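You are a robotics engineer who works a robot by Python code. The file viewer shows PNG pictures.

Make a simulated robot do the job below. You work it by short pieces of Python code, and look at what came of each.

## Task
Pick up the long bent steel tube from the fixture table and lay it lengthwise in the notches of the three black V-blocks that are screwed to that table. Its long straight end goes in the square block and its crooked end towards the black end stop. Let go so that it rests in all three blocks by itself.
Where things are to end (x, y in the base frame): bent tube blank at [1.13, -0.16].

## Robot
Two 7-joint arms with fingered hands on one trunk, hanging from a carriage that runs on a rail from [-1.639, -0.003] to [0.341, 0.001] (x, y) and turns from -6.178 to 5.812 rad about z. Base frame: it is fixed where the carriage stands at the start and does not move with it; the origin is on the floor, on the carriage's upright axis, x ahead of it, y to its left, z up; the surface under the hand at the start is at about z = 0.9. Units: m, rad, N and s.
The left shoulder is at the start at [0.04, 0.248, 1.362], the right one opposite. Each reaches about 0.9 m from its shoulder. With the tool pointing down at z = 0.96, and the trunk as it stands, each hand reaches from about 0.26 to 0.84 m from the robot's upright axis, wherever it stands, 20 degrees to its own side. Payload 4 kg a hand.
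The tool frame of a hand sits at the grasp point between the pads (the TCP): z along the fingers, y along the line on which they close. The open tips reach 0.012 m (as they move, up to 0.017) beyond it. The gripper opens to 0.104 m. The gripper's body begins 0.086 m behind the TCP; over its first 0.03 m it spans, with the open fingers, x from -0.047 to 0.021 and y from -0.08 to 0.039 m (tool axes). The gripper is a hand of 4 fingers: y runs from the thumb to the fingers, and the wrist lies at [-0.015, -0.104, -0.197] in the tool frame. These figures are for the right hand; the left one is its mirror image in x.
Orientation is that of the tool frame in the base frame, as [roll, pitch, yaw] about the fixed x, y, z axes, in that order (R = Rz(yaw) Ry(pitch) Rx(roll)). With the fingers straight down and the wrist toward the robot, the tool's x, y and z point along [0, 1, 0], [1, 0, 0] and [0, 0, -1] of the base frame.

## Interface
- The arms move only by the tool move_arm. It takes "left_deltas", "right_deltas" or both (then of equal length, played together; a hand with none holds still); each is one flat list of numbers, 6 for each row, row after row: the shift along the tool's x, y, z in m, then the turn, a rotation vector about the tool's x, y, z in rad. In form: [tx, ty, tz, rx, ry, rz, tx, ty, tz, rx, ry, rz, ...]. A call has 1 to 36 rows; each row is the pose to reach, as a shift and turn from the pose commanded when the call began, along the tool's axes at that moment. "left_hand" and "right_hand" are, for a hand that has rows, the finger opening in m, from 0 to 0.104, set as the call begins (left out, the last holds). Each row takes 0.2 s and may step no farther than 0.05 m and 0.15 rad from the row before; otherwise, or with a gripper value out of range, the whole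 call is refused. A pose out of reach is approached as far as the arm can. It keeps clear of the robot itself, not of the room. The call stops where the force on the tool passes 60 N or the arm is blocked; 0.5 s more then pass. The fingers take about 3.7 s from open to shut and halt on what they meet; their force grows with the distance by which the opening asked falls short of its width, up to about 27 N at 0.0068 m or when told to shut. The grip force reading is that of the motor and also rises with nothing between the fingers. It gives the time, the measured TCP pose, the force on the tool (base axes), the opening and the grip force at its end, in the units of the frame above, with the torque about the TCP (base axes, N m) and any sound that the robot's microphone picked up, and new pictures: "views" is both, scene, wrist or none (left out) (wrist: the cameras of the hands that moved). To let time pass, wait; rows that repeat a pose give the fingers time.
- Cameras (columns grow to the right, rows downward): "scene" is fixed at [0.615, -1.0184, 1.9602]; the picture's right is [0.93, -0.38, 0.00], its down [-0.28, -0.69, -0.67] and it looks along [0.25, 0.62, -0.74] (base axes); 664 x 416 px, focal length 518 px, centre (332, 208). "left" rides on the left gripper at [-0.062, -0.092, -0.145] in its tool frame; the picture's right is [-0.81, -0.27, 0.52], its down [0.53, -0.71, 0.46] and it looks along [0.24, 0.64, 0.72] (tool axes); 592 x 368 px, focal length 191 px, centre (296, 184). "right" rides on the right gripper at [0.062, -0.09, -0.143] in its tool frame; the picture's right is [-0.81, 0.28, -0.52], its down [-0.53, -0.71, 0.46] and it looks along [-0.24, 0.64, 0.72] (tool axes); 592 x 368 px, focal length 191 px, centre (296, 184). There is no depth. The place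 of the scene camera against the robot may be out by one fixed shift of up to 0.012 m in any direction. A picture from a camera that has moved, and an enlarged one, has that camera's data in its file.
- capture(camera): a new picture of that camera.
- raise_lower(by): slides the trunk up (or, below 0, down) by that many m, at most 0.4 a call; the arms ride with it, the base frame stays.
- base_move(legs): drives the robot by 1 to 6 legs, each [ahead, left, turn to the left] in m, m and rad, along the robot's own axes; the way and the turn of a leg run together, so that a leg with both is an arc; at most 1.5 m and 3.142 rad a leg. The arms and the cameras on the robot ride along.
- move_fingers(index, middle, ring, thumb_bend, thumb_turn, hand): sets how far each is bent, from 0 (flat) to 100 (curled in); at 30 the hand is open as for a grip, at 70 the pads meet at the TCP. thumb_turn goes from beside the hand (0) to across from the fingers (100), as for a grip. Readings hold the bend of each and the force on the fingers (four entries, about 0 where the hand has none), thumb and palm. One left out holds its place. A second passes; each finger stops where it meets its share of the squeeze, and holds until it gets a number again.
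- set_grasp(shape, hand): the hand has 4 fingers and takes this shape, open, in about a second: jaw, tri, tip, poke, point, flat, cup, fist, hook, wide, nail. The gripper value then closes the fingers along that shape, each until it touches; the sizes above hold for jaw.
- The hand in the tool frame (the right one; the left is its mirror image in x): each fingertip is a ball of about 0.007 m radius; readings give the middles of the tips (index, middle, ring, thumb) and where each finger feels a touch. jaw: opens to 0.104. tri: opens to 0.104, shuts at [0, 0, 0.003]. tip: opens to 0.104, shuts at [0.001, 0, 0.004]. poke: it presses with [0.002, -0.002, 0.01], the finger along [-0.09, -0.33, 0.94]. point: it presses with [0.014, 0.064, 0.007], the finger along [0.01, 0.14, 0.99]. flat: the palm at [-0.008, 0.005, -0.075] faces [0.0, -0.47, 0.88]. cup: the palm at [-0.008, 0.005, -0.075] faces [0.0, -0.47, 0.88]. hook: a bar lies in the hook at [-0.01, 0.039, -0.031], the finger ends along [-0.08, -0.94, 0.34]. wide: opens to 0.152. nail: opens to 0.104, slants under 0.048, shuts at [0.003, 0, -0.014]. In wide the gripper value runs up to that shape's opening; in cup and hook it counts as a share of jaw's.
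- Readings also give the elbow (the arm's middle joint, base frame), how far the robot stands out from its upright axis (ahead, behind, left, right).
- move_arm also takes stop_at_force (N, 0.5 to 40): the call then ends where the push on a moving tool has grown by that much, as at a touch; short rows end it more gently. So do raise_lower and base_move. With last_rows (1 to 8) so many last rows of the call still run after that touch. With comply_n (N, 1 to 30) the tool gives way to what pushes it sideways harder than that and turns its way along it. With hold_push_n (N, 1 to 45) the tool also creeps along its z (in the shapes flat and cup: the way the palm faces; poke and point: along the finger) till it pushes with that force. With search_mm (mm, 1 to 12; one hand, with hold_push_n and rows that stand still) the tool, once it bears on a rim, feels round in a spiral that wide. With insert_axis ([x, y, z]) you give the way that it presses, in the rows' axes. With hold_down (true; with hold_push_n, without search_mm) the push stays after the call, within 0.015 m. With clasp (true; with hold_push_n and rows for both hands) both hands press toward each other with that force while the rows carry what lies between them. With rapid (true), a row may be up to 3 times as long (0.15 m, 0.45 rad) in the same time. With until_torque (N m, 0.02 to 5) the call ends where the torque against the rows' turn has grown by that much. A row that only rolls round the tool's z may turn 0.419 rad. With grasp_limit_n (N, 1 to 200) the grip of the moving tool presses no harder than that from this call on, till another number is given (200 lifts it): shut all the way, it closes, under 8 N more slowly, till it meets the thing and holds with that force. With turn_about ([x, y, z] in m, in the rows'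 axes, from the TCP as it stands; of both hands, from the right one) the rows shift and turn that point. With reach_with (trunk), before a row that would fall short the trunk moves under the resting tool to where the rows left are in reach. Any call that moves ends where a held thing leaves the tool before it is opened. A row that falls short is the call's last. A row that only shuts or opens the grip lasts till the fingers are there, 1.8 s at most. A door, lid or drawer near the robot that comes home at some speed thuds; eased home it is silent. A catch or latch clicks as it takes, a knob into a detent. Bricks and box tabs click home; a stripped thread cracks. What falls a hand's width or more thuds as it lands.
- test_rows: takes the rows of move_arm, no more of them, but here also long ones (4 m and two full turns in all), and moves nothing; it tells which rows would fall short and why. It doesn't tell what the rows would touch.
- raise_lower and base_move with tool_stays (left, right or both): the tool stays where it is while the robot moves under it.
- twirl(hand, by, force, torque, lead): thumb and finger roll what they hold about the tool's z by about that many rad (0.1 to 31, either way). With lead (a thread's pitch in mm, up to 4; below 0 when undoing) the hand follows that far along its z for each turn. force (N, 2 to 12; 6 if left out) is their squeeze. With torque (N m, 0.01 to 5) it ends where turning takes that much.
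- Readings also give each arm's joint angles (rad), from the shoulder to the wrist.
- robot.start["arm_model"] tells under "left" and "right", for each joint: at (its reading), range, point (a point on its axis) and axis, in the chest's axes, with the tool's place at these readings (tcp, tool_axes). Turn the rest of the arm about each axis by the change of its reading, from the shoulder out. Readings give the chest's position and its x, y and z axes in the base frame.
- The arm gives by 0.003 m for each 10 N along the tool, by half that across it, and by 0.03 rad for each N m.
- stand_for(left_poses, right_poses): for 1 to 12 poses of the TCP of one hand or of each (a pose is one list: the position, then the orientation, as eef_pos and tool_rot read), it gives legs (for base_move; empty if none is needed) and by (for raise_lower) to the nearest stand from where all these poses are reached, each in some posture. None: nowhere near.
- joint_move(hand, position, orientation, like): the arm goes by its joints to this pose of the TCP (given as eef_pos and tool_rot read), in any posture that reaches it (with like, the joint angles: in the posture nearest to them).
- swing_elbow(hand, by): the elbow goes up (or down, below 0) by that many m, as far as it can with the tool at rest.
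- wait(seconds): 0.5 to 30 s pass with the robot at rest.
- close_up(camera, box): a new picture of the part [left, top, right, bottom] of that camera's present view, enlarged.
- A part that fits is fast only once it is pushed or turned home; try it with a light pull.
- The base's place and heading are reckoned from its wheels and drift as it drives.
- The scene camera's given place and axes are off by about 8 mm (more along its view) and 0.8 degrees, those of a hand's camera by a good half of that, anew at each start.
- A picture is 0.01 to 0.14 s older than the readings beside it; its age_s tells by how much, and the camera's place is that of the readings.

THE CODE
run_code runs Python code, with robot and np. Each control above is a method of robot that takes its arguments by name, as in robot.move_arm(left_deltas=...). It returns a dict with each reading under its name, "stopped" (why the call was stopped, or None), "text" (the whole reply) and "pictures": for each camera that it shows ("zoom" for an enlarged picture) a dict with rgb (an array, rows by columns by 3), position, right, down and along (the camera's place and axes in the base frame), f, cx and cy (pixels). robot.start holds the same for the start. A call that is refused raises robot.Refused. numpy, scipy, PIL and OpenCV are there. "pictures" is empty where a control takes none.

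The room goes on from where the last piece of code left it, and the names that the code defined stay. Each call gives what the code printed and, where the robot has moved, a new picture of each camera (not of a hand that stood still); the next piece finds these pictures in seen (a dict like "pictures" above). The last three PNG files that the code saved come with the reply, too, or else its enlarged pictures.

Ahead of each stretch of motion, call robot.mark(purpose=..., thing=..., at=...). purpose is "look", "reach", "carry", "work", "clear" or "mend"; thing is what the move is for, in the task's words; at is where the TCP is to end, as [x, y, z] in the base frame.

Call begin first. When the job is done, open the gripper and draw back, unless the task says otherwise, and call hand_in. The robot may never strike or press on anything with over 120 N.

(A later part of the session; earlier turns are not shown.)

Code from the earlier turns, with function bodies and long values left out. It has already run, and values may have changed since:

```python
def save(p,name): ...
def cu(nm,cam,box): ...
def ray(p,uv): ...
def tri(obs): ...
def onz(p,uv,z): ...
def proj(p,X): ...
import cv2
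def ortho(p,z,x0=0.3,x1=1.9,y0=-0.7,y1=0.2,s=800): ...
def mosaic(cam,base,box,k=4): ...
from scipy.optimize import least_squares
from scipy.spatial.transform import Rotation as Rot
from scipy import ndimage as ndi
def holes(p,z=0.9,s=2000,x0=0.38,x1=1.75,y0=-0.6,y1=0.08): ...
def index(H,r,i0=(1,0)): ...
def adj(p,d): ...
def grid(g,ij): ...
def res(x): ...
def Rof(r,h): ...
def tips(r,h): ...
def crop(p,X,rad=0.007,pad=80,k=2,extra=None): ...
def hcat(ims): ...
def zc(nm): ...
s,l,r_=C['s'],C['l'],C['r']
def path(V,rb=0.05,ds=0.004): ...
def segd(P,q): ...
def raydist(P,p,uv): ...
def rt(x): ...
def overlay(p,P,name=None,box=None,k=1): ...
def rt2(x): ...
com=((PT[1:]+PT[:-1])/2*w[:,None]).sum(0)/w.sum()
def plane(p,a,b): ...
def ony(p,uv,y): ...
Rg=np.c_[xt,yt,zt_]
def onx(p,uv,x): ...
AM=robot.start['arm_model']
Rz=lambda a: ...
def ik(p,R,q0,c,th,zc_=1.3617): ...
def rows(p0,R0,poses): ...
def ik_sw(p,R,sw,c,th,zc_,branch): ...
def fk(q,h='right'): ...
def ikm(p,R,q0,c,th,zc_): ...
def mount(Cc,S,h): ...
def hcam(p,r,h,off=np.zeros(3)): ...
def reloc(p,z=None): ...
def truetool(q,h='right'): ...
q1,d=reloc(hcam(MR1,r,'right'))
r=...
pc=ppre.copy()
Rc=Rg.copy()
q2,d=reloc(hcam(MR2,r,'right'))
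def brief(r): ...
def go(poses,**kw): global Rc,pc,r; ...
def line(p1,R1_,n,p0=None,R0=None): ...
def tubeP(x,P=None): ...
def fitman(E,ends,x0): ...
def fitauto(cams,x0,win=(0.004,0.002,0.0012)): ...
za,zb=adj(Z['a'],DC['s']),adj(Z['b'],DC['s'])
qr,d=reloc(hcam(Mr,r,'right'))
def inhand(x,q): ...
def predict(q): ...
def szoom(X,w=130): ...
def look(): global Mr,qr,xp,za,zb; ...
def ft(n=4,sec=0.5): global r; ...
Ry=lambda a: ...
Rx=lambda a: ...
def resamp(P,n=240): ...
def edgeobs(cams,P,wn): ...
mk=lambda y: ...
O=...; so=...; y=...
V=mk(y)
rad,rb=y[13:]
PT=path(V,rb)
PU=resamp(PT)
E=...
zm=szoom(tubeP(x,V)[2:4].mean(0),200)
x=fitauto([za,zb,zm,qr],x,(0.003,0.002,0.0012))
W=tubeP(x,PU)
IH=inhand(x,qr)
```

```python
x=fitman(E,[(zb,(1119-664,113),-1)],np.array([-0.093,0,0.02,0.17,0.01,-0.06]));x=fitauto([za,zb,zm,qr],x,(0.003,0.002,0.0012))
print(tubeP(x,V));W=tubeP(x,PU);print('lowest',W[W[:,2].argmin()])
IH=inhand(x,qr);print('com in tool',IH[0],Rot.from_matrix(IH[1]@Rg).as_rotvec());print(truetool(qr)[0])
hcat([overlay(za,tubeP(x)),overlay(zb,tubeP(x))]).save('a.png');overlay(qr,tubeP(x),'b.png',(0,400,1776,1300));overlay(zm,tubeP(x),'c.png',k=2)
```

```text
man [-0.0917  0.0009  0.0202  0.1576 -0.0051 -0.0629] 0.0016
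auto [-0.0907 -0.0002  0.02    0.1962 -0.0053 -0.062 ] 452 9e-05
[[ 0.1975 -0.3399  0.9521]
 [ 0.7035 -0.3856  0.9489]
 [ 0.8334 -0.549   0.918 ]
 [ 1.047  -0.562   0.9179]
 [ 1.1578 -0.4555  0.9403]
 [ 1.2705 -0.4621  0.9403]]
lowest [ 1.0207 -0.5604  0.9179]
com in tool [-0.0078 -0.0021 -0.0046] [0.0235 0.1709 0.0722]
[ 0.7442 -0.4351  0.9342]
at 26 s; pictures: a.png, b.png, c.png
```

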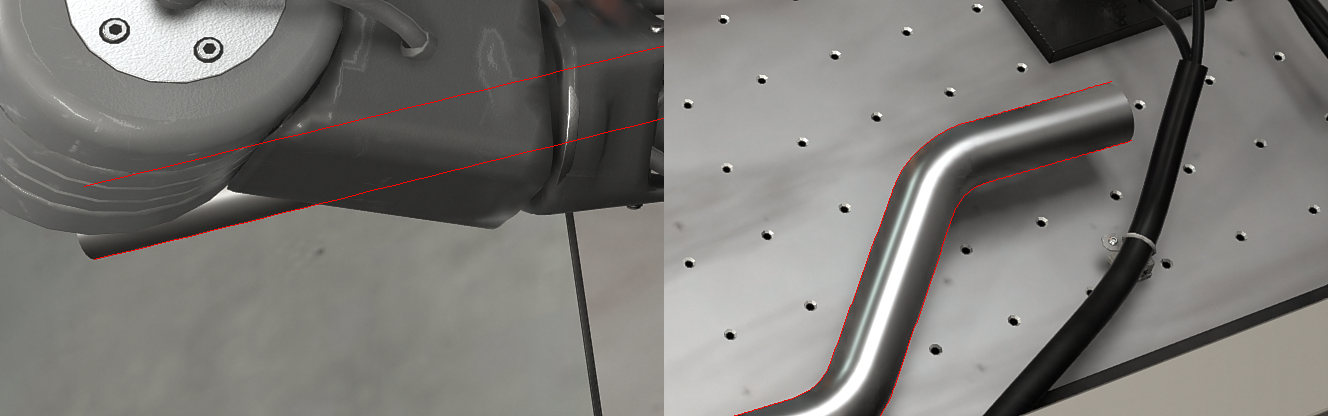

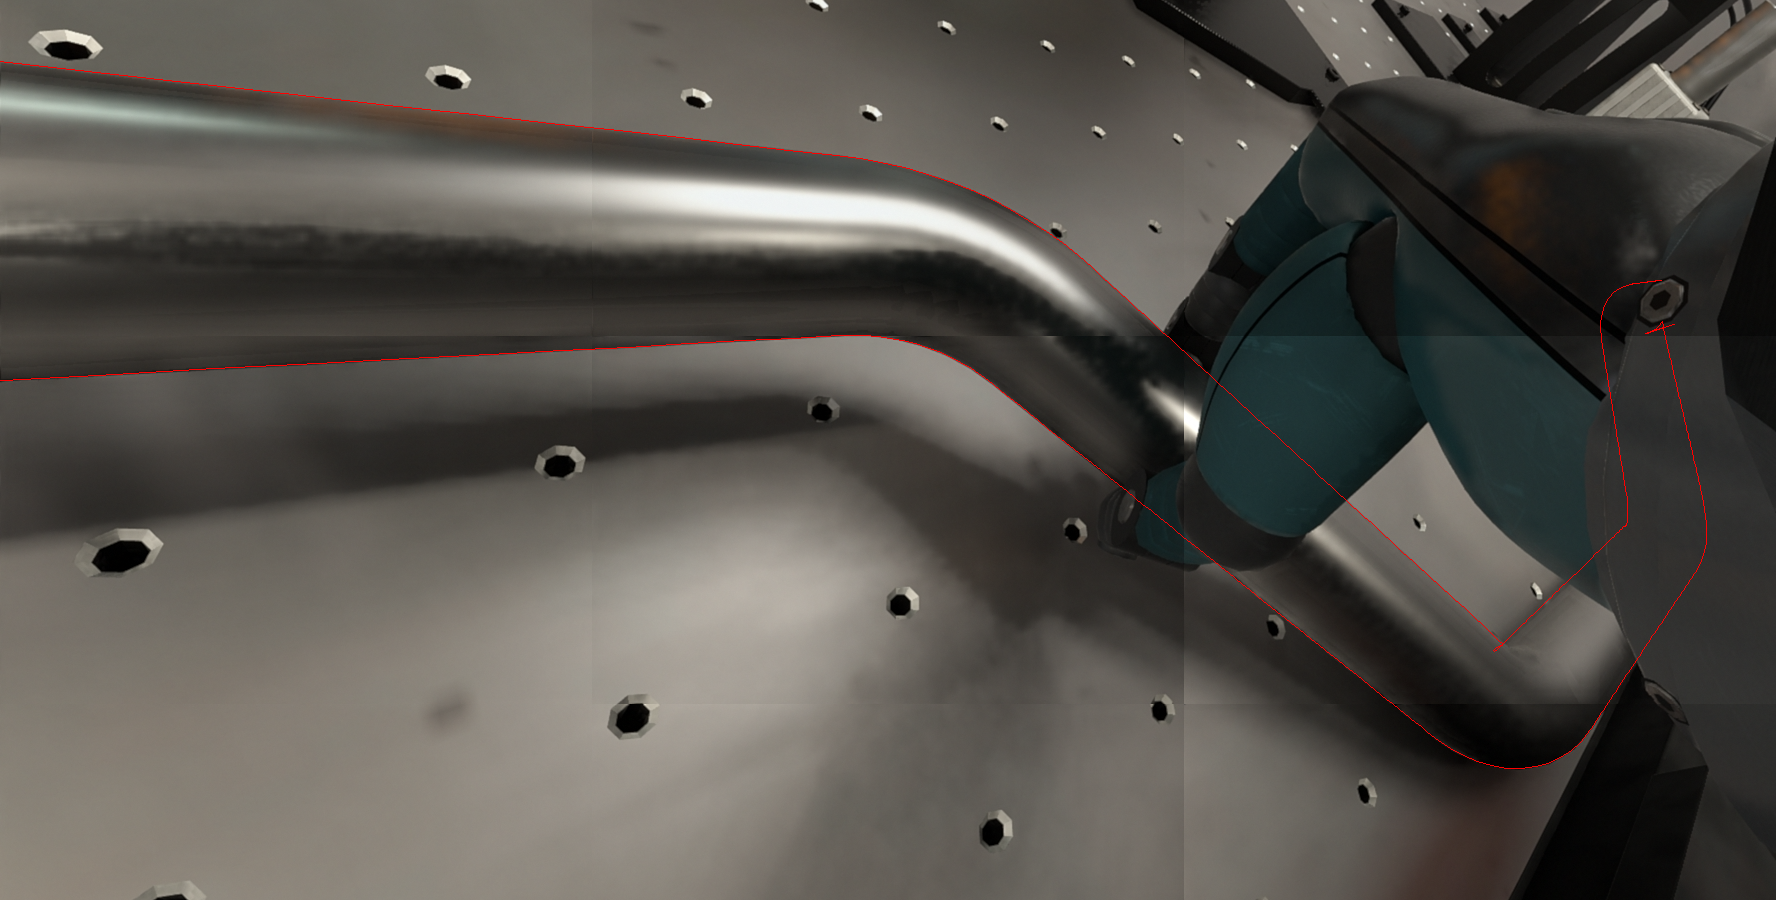

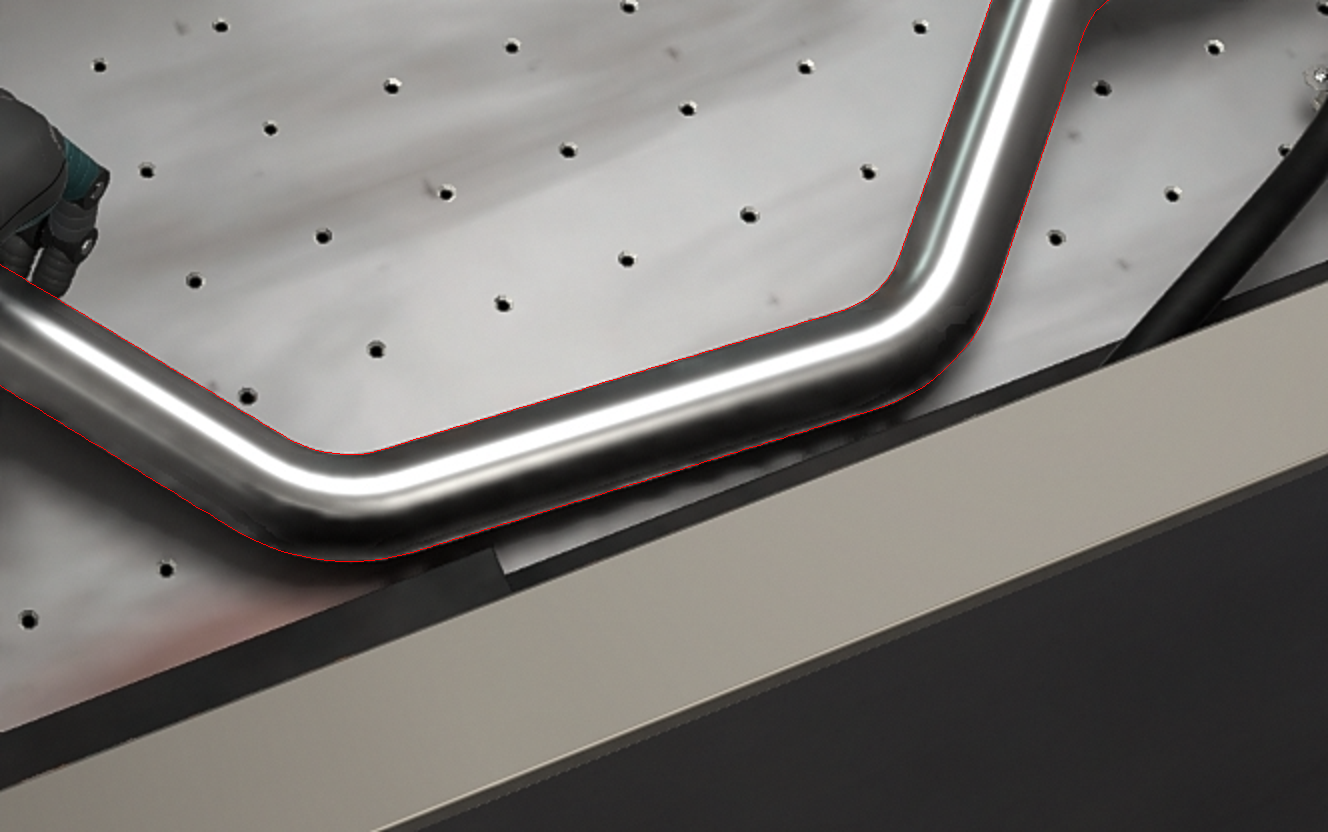

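```python
x2=x.copy();tt2=truetool(qr)
go(line(pc,Rc@Rx(-0.065),5))
F3,T3=ft(5)
look()
zm=szoom(tubeP(xp,V)[2:4].mean(0),200)
x=fitauto([zb,zm,qr],xp,(0.006,0.004,0.003,0.002,0.0012))
print(tubeP(x,V));W=tubeP(x,PU);print('lowest',W[W[:,2].argmin()])
print(inhand(x,qr)[0],Rot.from_matrix(inhand(x,qr)[1]@Rg).as_rotvec(),truetool(qr)[0])
hcat([overlay(za,tubeP(x)),overlay(zb,tubeP(x))]).save('a.png');overlay(qr,tubeP(x),'b.png',k=.5);overlay(zm,tubeP(x),'c.png',k=1.5)
```

```text
t 26.8 stopped None
  right_eef_pos [0.7462, -0.4317, 0.9332]
  right_tool_rot [2.924, 0.034, 2.272]
  right_force [0.1, -0.1, -11.8]
  right_wrist_torque [0.03, 0.18, -0.01]
  right_gripper_width 0.0172
  right_grip_force 26.9
  right_shape jaw
  right_bend [65.0, 64.0, 64.0, 58.0, 100.0]
  right_finger forces [14.4, 8.4, 3.4, 0.0, 24.1, 0.0]
  right_fingertips [[0.0031, 0.0131, 0.0042], [-0.0118, 0.0146, 0.0038], [-0.0282, 0.0157, 0.0003], [-0.0005, -0.025, 0.003]]
  right_touch [[0.0029, 0.0096, 0.0026], [-0.0125, 0.0098, 0.0029], [-0.0288, 0.0094, -0.001], [-0.0024, -0.0208, 0.0001]]
  right_joint angles [1.808, 2.382, -2.342, 1.831, 2.258, -0.55, -1.478]
  right_elbow [0.3405, -0.5122, 1.2872]
27.3 [0.06, -0.4, -12.07] [-0.02, 0.12, -0.01] [14.3, 8.2, 3.6, 0.0, 24.4, 0.1] ['left_mean force', 'right_mean force']
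27.8 [-0.09, -0.57, -12.23] [-0.02, 0.09, -0.04] [14.2, 8.2, 3.5, 0.1, 24.6, 0.0] 
28.3 [0.41, -0.39, -12.08] [0.01, 0.13, 0.0] [14.2, 8.3, 3.5, 0.0, 24.6, 0.1] 
28.9 [0.13, 0.47, -12.07] [-0.02, 0.12, 0.01] [14.2, 8.8, 2.8, 0.0, 24.2, 0.0] 
29.4 [0.08, -0.44, -11.92] [0.0, 0.12, 0.0] [14.2, 9.1, 2.7, 0.1, 24.2, 0.0] 
F [  0.118  -0.266 -12.074] T tool [0.0952 0.0647 0.0192] support xy -0.005492601123156396 0.00809017822090514
holes 73 rms 1.29 d [-0.0008 -0.0012 -0.0012  0.0023  0.0018 -0.0024]
pred [-0.0911 -0.0008  0.0194  0.2384 -0.0541 -0.055 ]
auto [-0.091  -0.0009  0.0206  0.1987 -0.0054 -0.0595] 433 0.00012
[[ 0.197  -0.342   0.9528]
 [ 0.7031 -0.3864  0.9496]
 [ 0.8333 -0.5494  0.9184]
 [ 1.047  -0.5619  0.9183]
 [ 1.1576 -0.4552  0.941 ]
 [ 1.2702 -0.4615  0.941 ]]
lowest [ 1.0207 -0.5604  0.9183]
[-0.008  -0.0017 -0.0058] [0.0864 0.1719 0.0759] [ 0.744  -0.4356  0.9338]
at 29 s; pictures: scene, right, a.png, b.png, c.png
```

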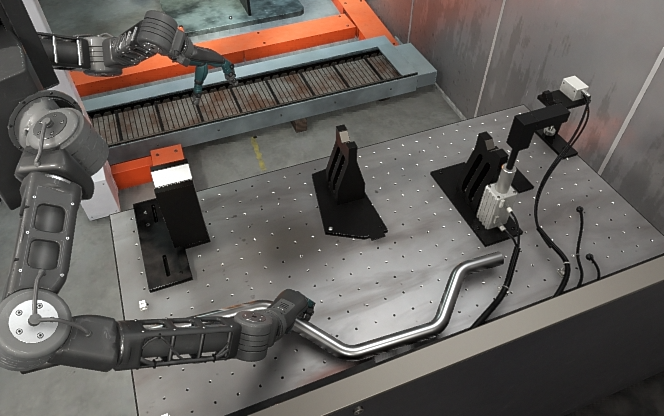

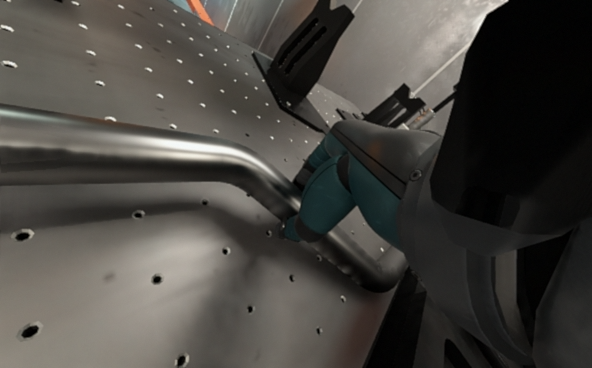

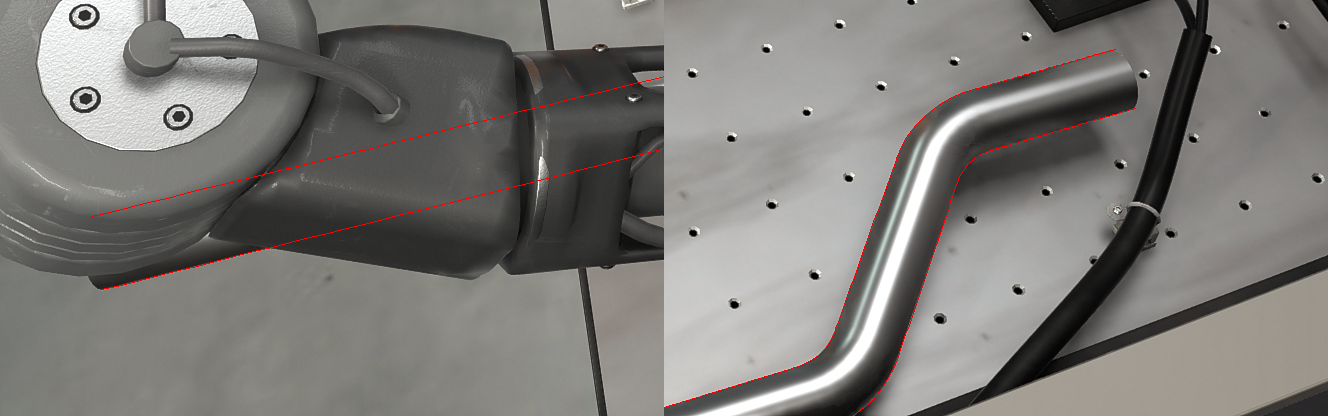

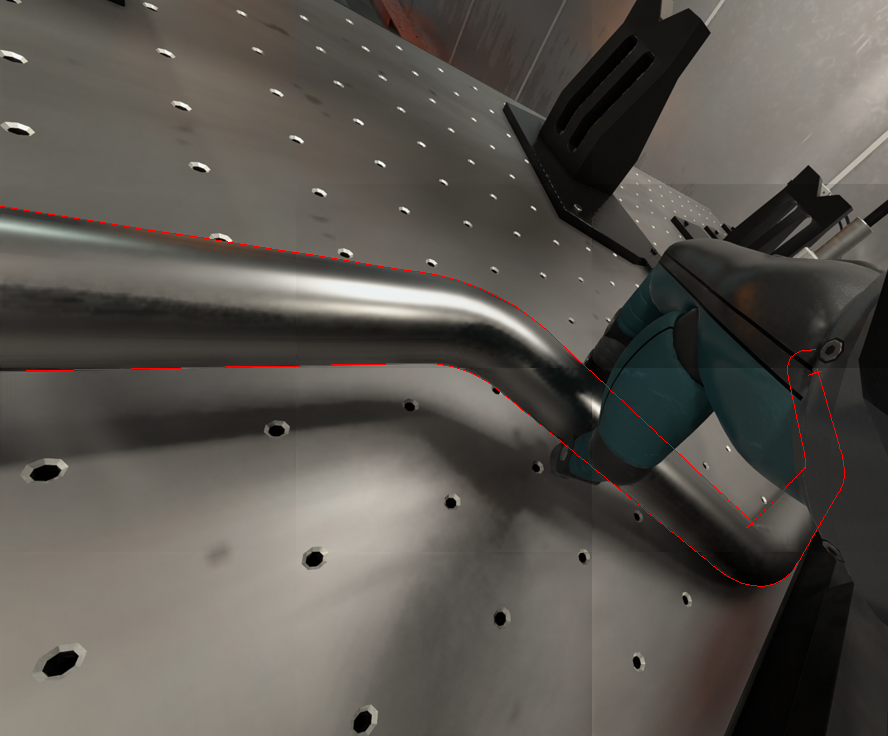

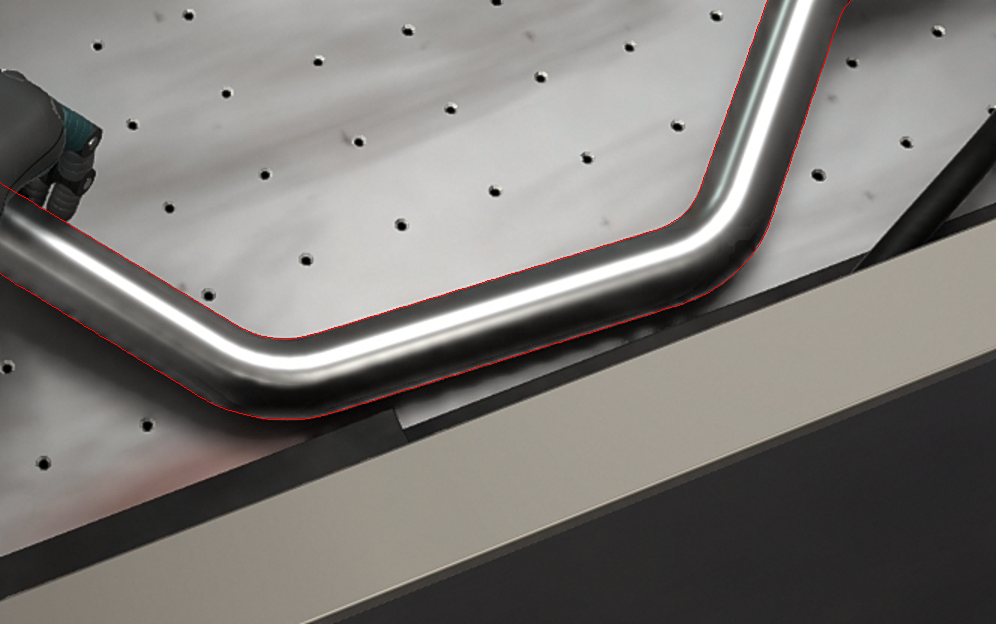

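```python
x3=x.copy();R4=r
class Arm:
    def __init__(s_,h):
        m=AM[h];s_.ax=np.array(m['axis']);s_.ax/=np.linalg.norm(s_.ax,axis=1)[:,None];s_.P=np.array(m['point']);s_.at=np.array(m['at']);s_.rg=np.array(m['range'])
        s_.K=[np.array([[0,-a[2],a[1]],[a[2],0,-a[0]],[-a[1],a[0],0]]) for a in s_.ax];s_.K2=[k@k for k in s_.K];s_.t=np.array(m['tcp']);s_.A=np.array(m['tool_axes']).T
    def fk(s_,q,base):
        R=Rz(base[1]);t=np.array([base[0],0.001,base[2]]);pts=[];axs=[]
        for i in range(7):
            pts.append(R@s_.P[i]+t);axs.append(R@s_.ax[i]);a=q[i]-s_.at[i];r=np.eye(3)+np.sin(a)*s_.K[i]+(1-np.cos(a))*s_.K2[i]
            t=t+R@(s_.P[i]-r@s_.P[i]);R=R@r
        return R@s_.t+t,R@s_.A,np.array(pts),np.array(axs)
    def ik(s_,p,R,q,base,it=40,lim=0.3):
        q=np.array(q,float)
        for k in range(it):
            a,b,pts,axs=s_.fk(q,base);e=np.r_[p-a,0.3*Rot.from_matrix(R@b.T).as_rotvec()]
            J=np.r_[np.cross(axs,a-pts).T,0.3*axs.T];Ji=J.T@np.linalg.inv(J@J.T+1e-5*np.eye(6))
            g=np.maximum(0,lim-(q-s_.rg[:,0]))**2-np.maximum(0,lim-(s_.rg[:,1]-q))**2
            dq=Ji@e+(np.eye(7)-Ji@J)@g*0.7;q+=dq*min(1,0.3/(np.abs(dq).max()+1e-9))
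            if np.abs(dq).max()<1e-4:break
        a,b,pts,axs=s_.fk(q,base)
        return q,np.linalg.norm(e),pts
    def margin(s_,q): return np.minimum(q-s_.rg[:,0],s_.rg[:,1]-q)
AL,AR=Arm('left'),Arm('right')
def boxd(P,lo,hi): return np.linalg.norm(np.maximum(0,np.maximum(np.array(lo)-P,P-np.array(hi))),axis=-1)
ROOM=[([0.39,-0.85,0.5],[1.75,0.075,0.915]),([0.535,-0.125,0.9],[0.63,-0.025,1.115]),([1.0,-0.135,0.9],[1.035,-0.04,1.11]),([1.31,-0.355,0.9],[1.44,-0.305,1.255])]
def clear(pts,base):
    up=np.linspace(pts[1],pts[3],8)[3:];fo=np.linspace(pts[3],pts[5],10);P=np.r_[up,fo];rr=np.r_[np.full(5,0.06),np.linspace(0.07,0.045,10)]
    L=(P-[base[0],0,base[2]])@Rz(base[1])
    return (boxd(L,[-.09,-.14,-.17],[.09,.14,.4])-rr).min(),min((boxd(P,*b)-rr).min() for b in ROOM)
RL0=np.array([[1,0,0],[0,-1,0],[0,0,-1.]]).T
qL=np.array(r['left_joint angles'])
for base in[(0.2987,0.416,1.362),(0.2987,0.416,1.45),(0.2987,0.1,1.40),(0.2,0.1,1.40),(0.15,0.2,1.362),(0.2,-0.2,1.362),(0.3,-0.3,1.362)]:
    for ax_,phi in[(0.365,0.5),(0.365,0.85),(0.45,0.15)]:
        q,e,pts=AL.ik(np.array([ax_,-0.355,0.918]),Rz(-0.088)@RL0@Rx(-phi),[0.2,0,-1.4,1.4,0.5,-0.5,1.0],base,80)
        print(base,ax_,phi,q.round(2),round(e,3),AL.margin(q).min().round(2),np.round(clear(pts,base),3),pts[3].round(2))
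```

```text
(0.2987, 0.416, 1.362) 0.365 0.5 [ 0.47 -0.31 -2.02  1.44  0.64 -0.37 -0.09] 0.0 0.09 [-0.017  0.081] [0.4  0.18 1.09]
(0.2987, 0.416, 1.362) 0.365 0.85 [ 0.45 -0.25 -2.08  1.31  0.11  0.18  0.41] 0.0 0.15 [-0.008  0.01 ] [0.39 0.2  1.08]
(0.2987, 0.416, 1.362) 0.45 0.15 [ 0.23 -0.47 -1.65  1.22  0.62 -0.94 -0.5 ] 0.0 -0.07 [-0.05   0.038] [0.36 0.11 1.09]
(0.2987, 0.416, 1.45) 0.365 0.5 [ 0.5  -0.43 -2.27  1.13  0.51 -0.05  0.2 ] 0.0 -0.03 [-0.033  0.077] [0.41 0.15 1.19]
(0.2987, 0.416, 1.45) 0.365 0.85 [ 0.27 -0.32 -2.05  0.89 -0.08  0.46  0.46] 0.0 0.08 [-0.024  0.01 ] [0.35 0.15 1.16]
(0.2987, 0.416, 1.45) 0.45 0.15 [ 0.15 -0.51 -1.65  0.91  0.69 -0.73 -0.72] 0.0 -0.1 [-0.056  0.042] [0.35 0.09 1.18]
(0.2987, 0.1, 1.4) 0.365 0.5 [ 0.45 -0.21 -1.9   1.38  0.16 -0.31  0.37] 0.0 0.19 [-0.001  0.059] [0.45 0.17 1.12]
(0.2987, 0.1, 1.4) 0.365 0.85 [ 0.25 -0.12 -1.75  1.23 -0.09  0.2   0.36] 0.0 0.28 [0.011 0.01 ] [0.39 0.19 1.09]
(0.2987, 0.1, 1.4) 0.45 0.15 [ 0.53 -0.36 -1.72  1.23  0.64 -0.72 -0.09] 0.0 0.05 [-0.017  0.003] [0.47 0.13 1.14]
(0.2, 0.1, 1.4) 0.365 0.5 [ 0.72 -0.26 -1.95  1.26  0.5  -0.14  0.31] 0.0 0.14 [0.009 0.073] [0.42 0.16 1.16]
(0.2, 0.1, 1.4) 0.365 0.85 [ 0.5  -0.19 -1.82  1.09  0.14  0.33  0.4 ] 0.0 0.21 [0.006 0.01 ] [0.37 0.18 1.12]
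(0.2, 0.1, 1.4) 0.45 0.15 [ 0.7  -0.41 -1.68  1.01  1.02 -0.63 -0.37] 0.0 -0.01 [-0.01   0.026] [0.41 0.11 1.18]
(0.15, 0.2, 1.362) 0.365 0.5 [ 1.   -0.41 -2.11  1.22  0.83 -0.02  0.31] 0.0 -0.01 [0.006 0.081] [0.4  0.15 1.19]
(0.15, 0.2, 1.362) 0.365 0.85 [ 0.69 -0.28 -1.93  1.08  0.26  0.36  0.51] 0.0 0.12 [0.006 0.01 ] [0.35 0.17 1.12]
(0.15, 0.2, 1.362) 0.45 0.15 [ 0.76 -0.54 -1.61  0.86  1.21 -0.71 -0.61] 0.0 -0.14 [-0.022  0.039] [0.35 0.1  1.17]
(0.2, -0.2, 1.362) 0.365 0.5 [ 0.64  0.   -1.68  1.53  0.18 -0.37  0.5 ] 0.0 0.4 [0.042 0.048] [0.47 0.17 1.1 ]
(0.2, -0.2, 1.362) 0.365 0.85 [ 0.35  0.06 -1.48  1.41 -0.15  0.11  0.51] 0.0 0.46 [0.044 0.01 ] [0.4  0.2  1.06]
(0.2, -0.2, 1.362) 0.45 0.15 [ 0.95 -0.12 -1.72  1.37  0.81 -0.62  0.23] 0.0 0.28 [ 0.039 -0.019] [0.53 0.12 1.17]
(0.3, -0.3, 1.362) 0.365 0.5 [ 0.39 -0.   -1.64  1.62 -0.16 -0.53  0.61] 0.0 0.4 [0.033 0.022] [0.52 0.16 1.06]
(0.3, -0.3, 1.362) 0.365 0.85 [ 0.03  0.04 -1.34  1.5  -0.53  0.03  0.56] 0.0 0.44 [0.041 0.01 ] [0.42 0.21 1.04]
(0.3, -0.3, 1.362) 0.45 0.15 [ 0.76 -0.09 -1.68  1.55  0.43 -0.81  0.48] 0.0 0.31 [ 0.034 -0.059] [0.6  0.1  1.13]
at 29 s; pictures: none, as the robot has not moved
```

```python
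base0=(0.2987,0.416,1.362)
for A in[(0.36,-0.22,0.95),(0.40,-0.23,0.95),(0.40,-0.27,0.95),(0.43,-0.25,0.95),(0.40,-0.25,0.98)]:
    for phi in(0.0,0.3,0.6):
        best=[]
        for q0 in([0.2,0,-1.4,1.4,0.5,-0.5,0.3],[0.5,0.3,-1.9,1.8,0.8,-0.6,0],[0.0,0.2,-1.5,1.8,-0.3,-0.6,0.6]):
            q,e,pts=AL.ik(np.array(A),Rz(-0.2)@RL0@Rx(-phi),q0,base0,80,lim=0.6);best.append((min(clear(pts,base0)),q,e,pts))
        _,q,e,pts=max(best,key=lambda t:t[0])
        print(A,phi,q.round(2),round(e,3),AL.margin(q).min().round(2),np.round(clear(pts,base0),3),pts[3].round(2),pts[5].round(2))
```

```text
(0.36, -0.22, 0.95) 0.0 [ 0.16 -0.1  -1.67  1.86  0.46 -1.36 -0.43] 0.0 0.3 [0.001 0.098] [0.31 0.21 1.05] [ 0.4  -0.12  1.15]
(0.36, -0.22, 0.95) 0.3 [ 0.49  0.02 -1.83  1.92  0.74 -0.83 -0.32] 0.0 0.42 [0.039 0.084] [0.38 0.28 1.07] [ 0.41 -0.07  1.11]
(0.36, -0.22, 0.95) 0.6 [ 0.67  0.08 -1.98  1.88  1.09 -0.31 -0.54] 0.0 0.48 [0.053 0.076] [0.41 0.32 1.1 ] [ 0.41 -0.03  1.05]
(0.4, -0.23, 0.95) 0.0 [ 0.23 -0.17 -1.62  1.77  0.54 -1.34 -0.46] 0.0 0.23 [0.001 0.06 ] [0.33 0.19 1.06] [ 0.44 -0.13  1.15]
(0.4, -0.23, 0.95) 0.3 [ 0.5  -0.03 -1.75  1.83  0.85 -0.85 -0.43] 0.0 0.37 [0.033 0.044] [0.39 0.27 1.08] [ 0.45 -0.08  1.11]
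(0.4, -0.23, 0.95) 0.6 [ 0.69  0.04 -1.92  1.78  1.35 -0.34 -0.77] 0.0 0.44 [0.048 0.036] [0.42 0.31 1.1 ] [ 0.45 -0.04  1.05]
(0.4, -0.27, 0.95) 0.0 [ 0.11 -0.28 -1.59  1.63  0.45 -1.35 -0.54] 0.0 0.12 [-0.019  0.068] [0.31 0.15 1.06] [ 0.44 -0.17  1.15]
(0.4, -0.27, 0.95) 0.3 [ 0.28 -0.12 -1.64  1.71  0.77 -0.97 -0.57] 0.0 0.28 [0.009 0.044] [0.34 0.22 1.06] [ 0.45 -0.12  1.11]
(0.4, -0.27, 0.95) 0.6 [ 0.48 -0.03 -1.78  1.68  1.25 -0.5  -0.83] 0.0 0.37 [0.032 0.036] [0.38 0.27 1.07] [ 0.45 -0.08  1.05]
(0.43, -0.25, 0.95) 0.0 [ 0.27 -0.26 -1.59  1.65  0.59 -1.31 -0.49] 0.0 0.15 [-0.015  0.036] [0.35 0.17 1.07] [ 0.47 -0.15  1.15]
(0.43, -0.25, 0.95) 0.3 [ 0.46 -0.1  -1.67  1.71  0.91 -0.89 -0.54] 0.0 0.3 [0.018 0.014] [0.39 0.24 1.07] [ 0.48 -0.1   1.11]
(0.43, -0.25, 0.95) 0.6 [ 0.59 -0.01 -1.79  1.67  1.43 -0.47 -0.92] 0.0 0.39 [0.038 0.006] [0.41 0.28 1.09] [ 0.48 -0.06  1.05]
(0.4, -0.25, 0.98) 0.0 [ 0.18 -0.25 -1.6   1.75  0.51 -1.42 -0.46] 0.0 0.15 [-0.016  0.074] [0.33 0.17 1.06] [ 0.44 -0.15  1.18]
(0.4, -0.25, 0.98) 0.3 [ 0.41 -0.09 -1.68  1.83  0.8  -0.97 -0.44] 0.0 0.31 [0.01  0.047] [0.37 0.24 1.07] [ 0.45 -0.1   1.14]
(0.4, -0.25, 0.98) 0.6 [ 0.59  0.01 -1.81  1.81  1.2  -0.48 -0.66] 0.0 0.41 [0.041 0.036] [0.41 0.29 1.09] [ 0.45 -0.06  1.08]
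at 29 s; pictures: none, as the robot has not moved
```

```python
RV=lambda v:Rot.from_rotvec(np.array(v,float)).as_matrix()
# check hand place with the fingertips seen by the scene camera
zf=szoom(np.array(r['right_eef_pos']),110);crop(zf,tips(r,'right')[:3],pad=50,k=3).save('a.png')
pR=np.array(r['right_eef_pos']);RR=Rof(r,'right');qR=np.array(r['right_joint angles'])
RT3=RV(x3[3:]);Gt=RT3.T@(pR+[0.002,-0.001,0.001]-com-x3[:3])+com    # right TCP in tube coordinates
print('right TCP in tube coords',Gt)
def tw(Pt,Gw,RT): return (np.asarray(Pt)-Gt)@RT.T+Gw
ax1=(V[1]-V[0])/np.linalg.norm(V[1]-V[0]);At=V[0]+ax1*0.165
RinH=RT3.T@RR    # tool orientation in tube coordinates, as it is now
print(Rot.from_matrix(Rg.T@RinH).as_rotvec())
def sim(RinH,phi,dyaw=-0.125,G1=None,verbose=True):
    G1=pR+[0.0,0.072,0];RT1=Rz(dyaw)@RT3
    RLt=RT1.T@Rz(dyaw-0.088)@RL0@Rx(-phi)
    seq=[(G1,RT1,0),(G1+[0,0,.17],RT1,.17),([.76,-.27,1.15],Rz(0.0),.17),([.90,-.215,1.17],Rz(0.02),.17),([1.03,-.155,1.19],Rz(0.01),.17),([1.138,-.134,1.21],Rz(0),.17)]
    ql=np.array([0.5,0,-1.8,1.8,0.9,-0.7,-0.5]);q=qR.copy();pG,pRt=pR,RT3
    for n,(Gw,RT,dz) in enumerate(seq):
        b=(0.2987,0.416,1.362+dz);Gw=np.array(Gw)
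        for u in ([1] if n==1 else np.linspace(0,1,6)[1:]):
            g=pG+(Gw-pG)*u;R_=RV(Rot.from_matrix(RT@pRt.T).as_rotvec()*u)@pRt
            q,e,pts=AR.ik(g,R_@RinH,q,b)
            if n>0 or u==1: ql,el,pl=AL.ik(tw(At,g,R_),R_@RLt,ql,b)
        pG,pRt=Gw,RT
        print(' R',q.round(2),round(e,3),AR.margin(q).min().round(2),pts[3].round(2),'| L',ql.round(2),round(el,3),AL.margin(ql).min().round(2),np.round(clear(pl,b),3),pl[3].round(2),'A',tw(At,Gw,RT).round(3),'tip',tw(V[5],Gw,RT).round(3))
print('as is');sim(RinH,0.45);print('restored');sim(Rg@RV([0,-0.05,-0.06]),0.35)
```

```text
right TCP in tube coords [ 0.8382 -0.4327  0.9114]
[-0.0862 -0.1744 -0.0788]
as is
 R [ 1.6   2.24 -2.4   2.06  2.34 -0.1  -1.37] 0.0 0.17 [ 0.38 -0.53  1.33] | L [ 0.49  0.03 -1.8   1.85  0.93 -0.66 -0.52] 0.0 0.44 [0.042 0.066] [0.38 0.29 1.07] A [ 0.372 -0.236  0.951] tip [ 1.261 -0.453  0.94 ]
 R [ 1.6   2.24 -2.39  2.06  2.35 -0.1  -1.38] 0.0 0.17 [ 0.38 -0.53  1.5 ] | L [ 0.49  0.03 -1.8   1.85  0.93 -0.66 -0.52] 0.0 0.44 [0.042 0.131] [0.38 0.29 1.24] A [ 0.372 -0.236  1.121] tip [ 1.261 -0.453  1.11 ]
 R [ 0.4   1.96 -1.36  2.33  2.66  0.31 -1.43] 0.0 0.19 [ 0.53 -0.51  1.62] | L [ 0.36  0.24 -1.75  2.02  0.77 -0.47 -0.48] 0.0 0.49 [0.066 0.154] [0.32 0.33 1.23] A [ 0.37  -0.215  1.157] tip [ 1.283 -0.267  1.157]
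 R [-0.6   2.13 -0.26  2.01  2.61  0.24 -0.93] 0.0 0.25 [ 0.66 -0.42  1.65] | L [ 0.78  0.22 -1.72  1.9   1.46 -0.35 -0.76] 0.0 0.61 [0.075 0.122] [0.42 0.37 1.3 ] A [ 0.509 -0.168  1.177] tip [ 1.423 -0.201  1.177]
 R [-0.98  2.31  0.18  1.58  2.59  0.02 -0.68] 0.0 0.17 [ 0.72 -0.35  1.63] | L [ 0.82  0.21 -1.45  1.64  1.97 -0.66 -1.22] 0.0 0.61 [0.076 0.172] [0.44 0.38 1.31] A [ 0.639 -0.104  1.197] tip [ 1.553 -0.146  1.197]
 R [-1.31  2.4   0.54  1.03  2.73 -0.3  -0.85] 0.0 -0.16 [ 0.75 -0.3   1.57] | L [ 0.91  0.03 -1.3   1.22  2.12 -0.92 -1.39] 0.0 0.43 [0.058 0.235] [0.48 0.33 1.34] A [ 0.748 -0.079  1.217] tip [ 1.661 -0.131  1.217]
restored
 R [ 1.54  2.16 -2.32  2.01  2.25 -0.23 -1.11] 0.0 0.24 [ 0.4  -0.53  1.35] | L [ 0.48 -0.01 -1.8   1.86  0.82 -0.78 -0.41] 0.0 0.39 [0.036 0.069] [0.38 0.27 1.07] A [ 0.372 -0.236  0.951] tip [ 1.261 -0.453  0.94 ]
 R [ 1.54  2.16 -2.32  2.01  2.26 -0.22 -1.12] 0.0 0.24 [ 0.4  -0.53  1.52] | L [ 0.48 -0.01 -1.8   1.86  0.82 -0.78 -0.41] 0.0 0.39 [0.036 0.144] [0.38 0.27 1.24] A [ 0.372 -0.236  1.121] tip [ 1.261 -0.453  1.11 ]
 R [ 0.04  2.02 -1.01  2.27  2.54  0.2  -1.07] 0.0 0.24 [ 0.57 -0.48  1.65] | L [ 0.36  0.2  -1.75  2.05  0.64 -0.61 -0.33] 0.0 0.46 [0.046 0.168] [0.32 0.32 1.23] A [ 0.37  -0.215  1.157] tip [ 1.283 -0.267  1.157]
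 R [-0.62  2.13 -0.21  1.93  2.6   0.04 -0.8 ] 0.0 0.26 [ 0.66 -0.42  1.65] | L [ 0.73  0.19 -1.65  1.93  1.21 -0.52 -0.55] 0.0 0.58 [0.07  0.138] [0.42 0.36 1.29] A [ 0.509 -0.168  1.177] tip [ 1.423 -0.201  1.177]
 R [-1.04  2.27  0.29  1.47  2.62 -0.2  -0.67] 0.0 0.11 [ 0.72 -0.35  1.62] | L [ 0.86  0.19 -1.45  1.66  1.79 -0.69 -1.04] 0.0 0.59 [0.075 0.182] [0.45 0.37 1.32] A [ 0.639 -0.104  1.197] tip [ 1.553 -0.146  1.197]
 R [-1.4   2.45  0.61  0.84  2.79 -0.53 -0.83] 0.0 -0.24 [ 0.75 -0.28  1.55] | L [ 0.94  0.01 -1.3   1.25  1.98 -0.93 -1.26] 0.0 0.42 [0.058 0.243] [0.49 0.33 1.35] A [ 0.748 -0.079  1.217] tip [ 1.661 -0.131  1.217]
at 29 s; pictures: a.png
```

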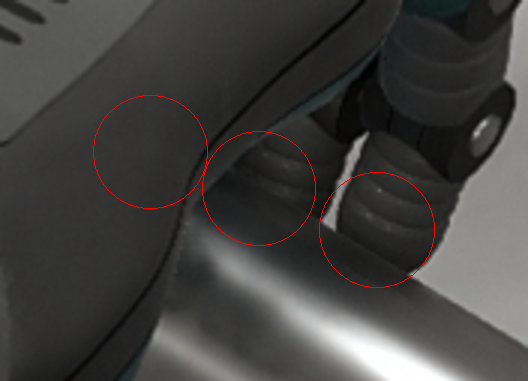

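```python
def sim2(RinH_,phi,steps,q=None,ql=None,dyaw=-0.125,dG=0.072):
    G1=pR+[0.0,dG,0];RT1=Rz(dyaw)@RT3;RLt=RT1.T@Rz(dyaw-0.088)@RL0@Rx(-phi)
    ql=np.array([0.6,0,-1.8,1.7,0.9,-0.6,-0.3]) if ql is None else ql;q=qR.copy() if q is None else q;pG,pRt,pb=pR,RT3,np.array(base0)
    for n,(Gw,RT,b) in enumerate(steps):
        Gw=G1 if Gw is None else np.array(Gw);RT=RT1 if RT is None else RT;b=np.array(b);mc=[]
        for u in np.linspace(0,1,7)[1:]:
            g=pG+(Gw-pG)*u;R_=RV(Rot.from_matrix(RT@pRt.T).as_rotvec()*u)@pRt;bb=pb+(b-pb)*u
            q,e,pts=AR.ik(g,R_@RinH_,q,bb)
            if n>0 or u==1: ql,el,pl=AL.ik(tw(At,g,R_),R_@RLt,ql,bb);mc.append(clear(pl,bb))
        pG,pRt,pb=Gw,RT,b
        print(' R',q.round(2),round(e,3),AR.margin(q).min().round(2),pts[3].round(2),'| L',ql.round(2),round(el,3),AL.margin(ql).min().round(2),np.round(np.min(mc,0),3),pl[3].round(2))
Rrest=Rg@RV([0,-0.05,-0.06])
for b1,b2 in[((0.19,0.25,1.362),(0.335,0.25,1.362)),((0.19,0.416,1.362),(0.32,0.416,1.362)),((0.15,0.25,1.362),(0.335,0.25,1.362))]:
  for nm,Ri in(('as is',RinH),('restored',Rrest)):
    print(b1,nm)
    sim2(Ri,0.35,[(None,None,b1),([.75,-.35,1.10],Rz(-0.15),b1),([.76,-.26,1.16],Rz(0),b1),([1.138-b2[0]+b1[0],-.134,1.165],Rz(0),b1),([1.138,-.134,1.165],Rz(0),b2),([1.138,-.134,1.10],Rz(0),b2)])
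```

```text
(0.19, 0.25, 1.362) as is
 R [ 2.04  1.61 -2.77  1.76  2.9  -0.05 -1.61] 0.0 -0.2 [ 0.38 -0.54  1.34] | L [ 0.77 -0.01 -1.74  1.71  1.11 -0.61 -0.43] 0.0 0.39 [0.045 0.069] [0.39 0.27 1.13]
 R [ 1.11  1.79 -1.38  2.06  1.4  -0.56 -0.07] 0.0 0.45 [ 0.34 -0.55  1.39] | L [ 0.83  0.04 -1.54  2.    1.1  -0.67 -0.24] 0.0 0.44 [0.048 0.069] [0.41 0.29 1.14]
 R [ 1.19  1.64 -1.25  2.12  1.42 -0.78 -0.05] 0.0 0.39 [ 0.38 -0.54  1.37] | L [ 0.8   0.09 -1.43  2.23  0.84 -0.85  0.08] 0.0 0.29 [0.055 0.115] [0.4  0.31 1.14]
 R [ 1.36  0.77 -1.21  1.12  1.35 -0.95 -0.28] 0.0 1.06 [ 0.58 -0.37  1.32] | L [ 1.    0.3  -1.16  1.75  1.79 -0.88 -0.77] 0.0 0.7 [0.073 0.141] [0.42 0.39 1.2 ]
 R [ 1.36  0.77 -1.21  1.12  1.35 -0.95 -0.28] 0.0 1.06 [ 0.73 -0.37  1.32] | L [ 1.    0.3  -1.16  1.75  1.79 -0.88 -0.77] 0.0 0.7 [0.095 0.175] [0.56 0.39 1.2 ]
 R [ 1.26  0.75 -1.23  1.09  1.34 -0.83 -0.3 ] 0.0 1.06 [ 0.72 -0.36  1.29] | L [ 0.9   0.3  -1.19  1.69  1.79 -0.85 -0.92] 0.0 0.7 [0.091 0.176] [0.54 0.38 1.17]
(0.19, 0.25, 1.362) restored
 R [ 1.58  1.55 -2.29  1.68  2.57 -0.21 -1.14] 0.0 0.27 [ 0.4  -0.54  1.34] | L [ 0.77 -0.01 -1.74  1.71  1.11 -0.61 -0.43] 0.0 0.39 [0.045 0.069] [0.39 0.27 1.13]
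 R [ 1.77  1.75 -1.93  1.97  1.53 -0.8  -0.17] 0.0 0.54 [ 0.35 -0.55  1.35] | L [ 0.83  0.04 -1.54  2.    1.1  -0.67 -0.24] 0.0 0.44 [0.048 0.069] [0.41 0.29 1.14]
 R [ 1.84  1.58 -1.85  2.02  1.57 -0.92 -0.09] 0.0 0.49 [ 0.4  -0.54  1.36] | L [ 0.8   0.09 -1.43  2.23  0.84 -0.85  0.08] 0.0 0.29 [0.055 0.115] [0.4  0.31 1.14]
 R [ 1.67  0.7  -1.77  0.93  1.89 -0.88 -0.38] 0.0 0.79 [ 0.6  -0.34  1.38] | L [ 1.    0.3  -1.16  1.75  1.79 -0.88 -0.77] 0.0 0.7 [0.073 0.141] [0.42 0.39 1.2 ]
 R [ 1.67  0.7  -1.77  0.93  1.89 -0.88 -0.38] 0.0 0.79 [ 0.74 -0.34  1.38] | L [ 1.    0.3  -1.16  1.75  1.79 -0.88 -0.77] 0.0 0.7 [0.095 0.175] [0.56 0.39 1.2 ]
 R [ 1.56  0.68 -1.78  0.91  1.9  -0.78 -0.41] 0.0 0.79 [ 0.74 -0.34  1.35] | L [ 0.9   0.3  -1.19  1.69  1.79 -0.85 -0.92] 0.0 0.7 [0.091 0.176] [0.54 0.38 1.17]
(0.19, 0.416, 1.362) as is
 R [ 1.7   1.92 -2.4   1.82  2.47 -0.1  -1.28] 0.0 0.17 [ 0.37 -0.53  1.33] | L [ 0.8  -0.13 -1.81  1.63  1.29 -0.62 -0.59] 0.0 0.27 [0.031 0.069] [0.36 0.27 1.13]
 R [ 0.33  2.22 -1.04  2.14  2.51 -0.03 -0.9 ] 0.0 0.34 [ 0.4  -0.48  1.53] | L [ 0.88 -0.08 -1.61  1.92  1.28 -0.65 -0.39] 0.0 0.33 [0.034 0.069] [0.37 0.29 1.16]
 R [ 0.17  2.35 -0.7   2.22  2.56 -0.09 -0.8 ] 0.0 0.22 [ 0.42 -0.44  1.58] | L [ 0.89 -0.   -1.5   2.15  1.   -0.78 -0.01] 0.0 0.36 [0.042 0.118] [0.37 0.32 1.16]
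 R [-0.91  2.38  0.35  1.26  2.54 -0.4  -0.59] 0.0 0.19 [ 0.61 -0.32  1.49] | L [ 1.05  0.07 -1.2   1.52  1.88 -0.96 -0.92] 0.0 0.47 [0.062 0.14 ] [0.39 0.36 1.21]
 R [-0.93  2.34  0.42  1.26  2.42 -0.42 -0.51] 0.0 0.22 [ 0.74 -0.33  1.48] | L [ 1.05  0.07 -1.2   1.52  1.88 -0.96 -0.92] 0.0 0.47 [0.07  0.176] [0.52 0.36 1.21]
 R [-1.06  2.37  0.39  1.23  2.61 -0.29 -0.67] 0.0 0.09 [ 0.75 -0.32  1.46] | L [ 0.95  0.07 -1.24  1.45  1.87 -0.94 -1.05] 0.0 0.47 [0.066 0.173] [0.51 0.35 1.18]
(0.19, 0.416, 1.362) restored
 R [ 1.64  1.86 -2.33  1.75  2.43 -0.25 -1.1 ] 0.0 0.24 [ 0.39 -0.53  1.34] | L [ 0.8  -0.13 -1.81  1.63  1.29 -0.62 -0.59] 0.0 0.27 [0.031 0.069] [0.36 0.27 1.13]
 R [ 0.98  2.04 -1.36  2.06  1.78 -0.53 -0.27] 0.0 0.46 [ 0.36 -0.53  1.43] | L [ 0.88 -0.08 -1.61  1.92  1.28 -0.65 -0.39] 0.0 0.33 [0.034 0.069] [0.37 0.29 1.16]
 R [ 1.    1.92 -1.13  2.13  1.71 -0.74 -0.14] 0.0 0.39 [ 0.4  -0.52  1.42] | L [ 0.89 -0.   -1.5   2.15  1.   -0.78 -0.01] 0.0 0.36 [0.042 0.118] [0.37 0.32 1.16]
 R [ 1.22  0.92 -0.96  1.09  1.36 -1.13 -0.31] 0.0 0.87 [ 0.62 -0.35  1.31] | L [ 1.05  0.07 -1.2   1.52  1.88 -0.96 -0.92] 0.0 0.47 [0.062 0.14 ] [0.39 0.36 1.21]
 R [ 1.22  0.92 -0.96  1.09  1.36 -1.13 -0.31] 0.0 0.87 [ 0.75 -0.35  1.31] | L [ 1.05  0.07 -1.2   1.52  1.88 -0.96 -0.92] 0.0 0.47 [0.07  0.176] [0.52 0.36 1.21]
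 R [ 1.12  0.91 -0.97  1.07  1.37 -1.02 -0.34] 0.0 0.99 [ 0.74 -0.35  1.28] | L [ 0.95  0.07 -1.24  1.45  1.87 -0.94 -1.05] 0.0 0.47 [0.066 0.173] [0.51 0.35 1.18]
(0.15, 0.25, 1.362) as is
 R [ 0.87  1.5  -1.56  1.63  2.72 -0.1  -1.38] 0.0 0.15 [ 0.37 -0.53  1.33] | L [ 0.83 -0.04 -1.72  1.61  1.3  -0.59 -0.57] 0.0 0.37 [0.045 0.069] [0.37 0.27 1.14]
 R [ 1.45  1.68 -1.66  1.93  1.42 -0.63 -0.13] 0.0 0.58 [ 0.33 -0.55  1.36] | L [ 0.92  0.03 -1.53  1.9   1.29 -0.62 -0.36] 0.0 0.43 [0.048 0.069] [0.38 0.3  1.17]
 R [ 1.53  1.53 -1.57  1.98  1.45 -0.8  -0.1 ] 0.0 0.54 [ 0.37 -0.53  1.36] | L [ 0.92  0.11 -1.43  2.13  0.99 -0.75  0.03] 0.0 0.38 [0.06  0.118] [0.38 0.32 1.17]
 R [ 1.54  0.79 -1.54  1.12  1.55 -0.82 -0.27] 0.0 1.03 [ 0.54 -0.37  1.35] | L [ 1.04  0.32 -1.2   1.75  1.83 -0.84 -0.78] 0.0 0.72 [0.078 0.145] [0.38 0.39 1.21]
 R [ 1.54  0.79 -1.54  1.12  1.55 -0.82 -0.27] 0.0 1.03 [ 0.73 -0.37  1.35] | L [ 1.04  0.32 -1.2   1.75  1.83 -0.84 -0.78] 0.0 0.72 [0.097 0.174] [0.56 0.39 1.21]
 R [ 1.44  0.78 -1.56  1.09  1.54 -0.71 -0.28] 0.0 1.01 [ 0.73 -0.37  1.33] | L [ 0.94  0.31 -1.23  1.69  1.83 -0.82 -0.93] 0.0 0.72 [0.094 0.176] [0.55 0.39 1.18]
(0.15, 0.25, 1.362) restored
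 R [ 1.44  1.45 -2.14  1.54  2.67 -0.25 -1.19] 0.0 0.19 [ 0.39 -0.52  1.34] | L [ 0.83 -0.04 -1.72  1.61  1.3  -0.59 -0.57] 0.0 0.37 [0.045 0.069] [0.37 0.27 1.14]
 R [ 1.96  1.63 -2.12  1.83  1.58 -0.78 -0.2 ] 0.0 0.45 [ 0.34 -0.54  1.35] | L [ 0.92  0.03 -1.53  1.9   1.29 -0.62 -0.36] 0.0 0.43 [0.048 0.069] [0.38 0.3  1.17]
 R [ 2.02  1.46 -2.06  1.87  1.64 -0.87 -0.15] 0.0 0.51 [ 0.39 -0.52  1.38] | L [ 0.92  0.11 -1.43  2.13  0.99 -0.75  0.03] 0.0 0.38 [0.06  0.118] [0.38 0.32 1.17]
 R [ 1.74  0.68 -1.93  0.93  2.02 -0.83 -0.4 ] 0.0 0.63 [ 0.56 -0.34  1.4 ] | L [ 1.04  0.32 -1.2   1.75  1.83 -0.84 -0.78] 0.0 0.72 [0.078 0.145] [0.38 0.39 1.21]
 R [ 1.74  0.68 -1.93  0.93  2.02 -0.83 -0.4 ] 0.0 0.63 [ 0.74 -0.34  1.4 ] | L [ 1.04  0.32 -1.2   1.75  1.83 -0.84 -0.78] 0.0 0.72 [0.097 0.174] [0.56 0.39 1.21]
 R [ 1.63  0.67 -1.93  0.91  2.03 -0.73 -0.44] 0.0 0.63 [ 0.74 -0.33  1.37] | L [ 0.94  0.31 -1.23  1.69  1.83 -0.82 -0.93] 0.0 0.72 [0.094 0.176] [0.55 0.39 1.18]
at 29 s; pictures: none, as the robot has not moved
```

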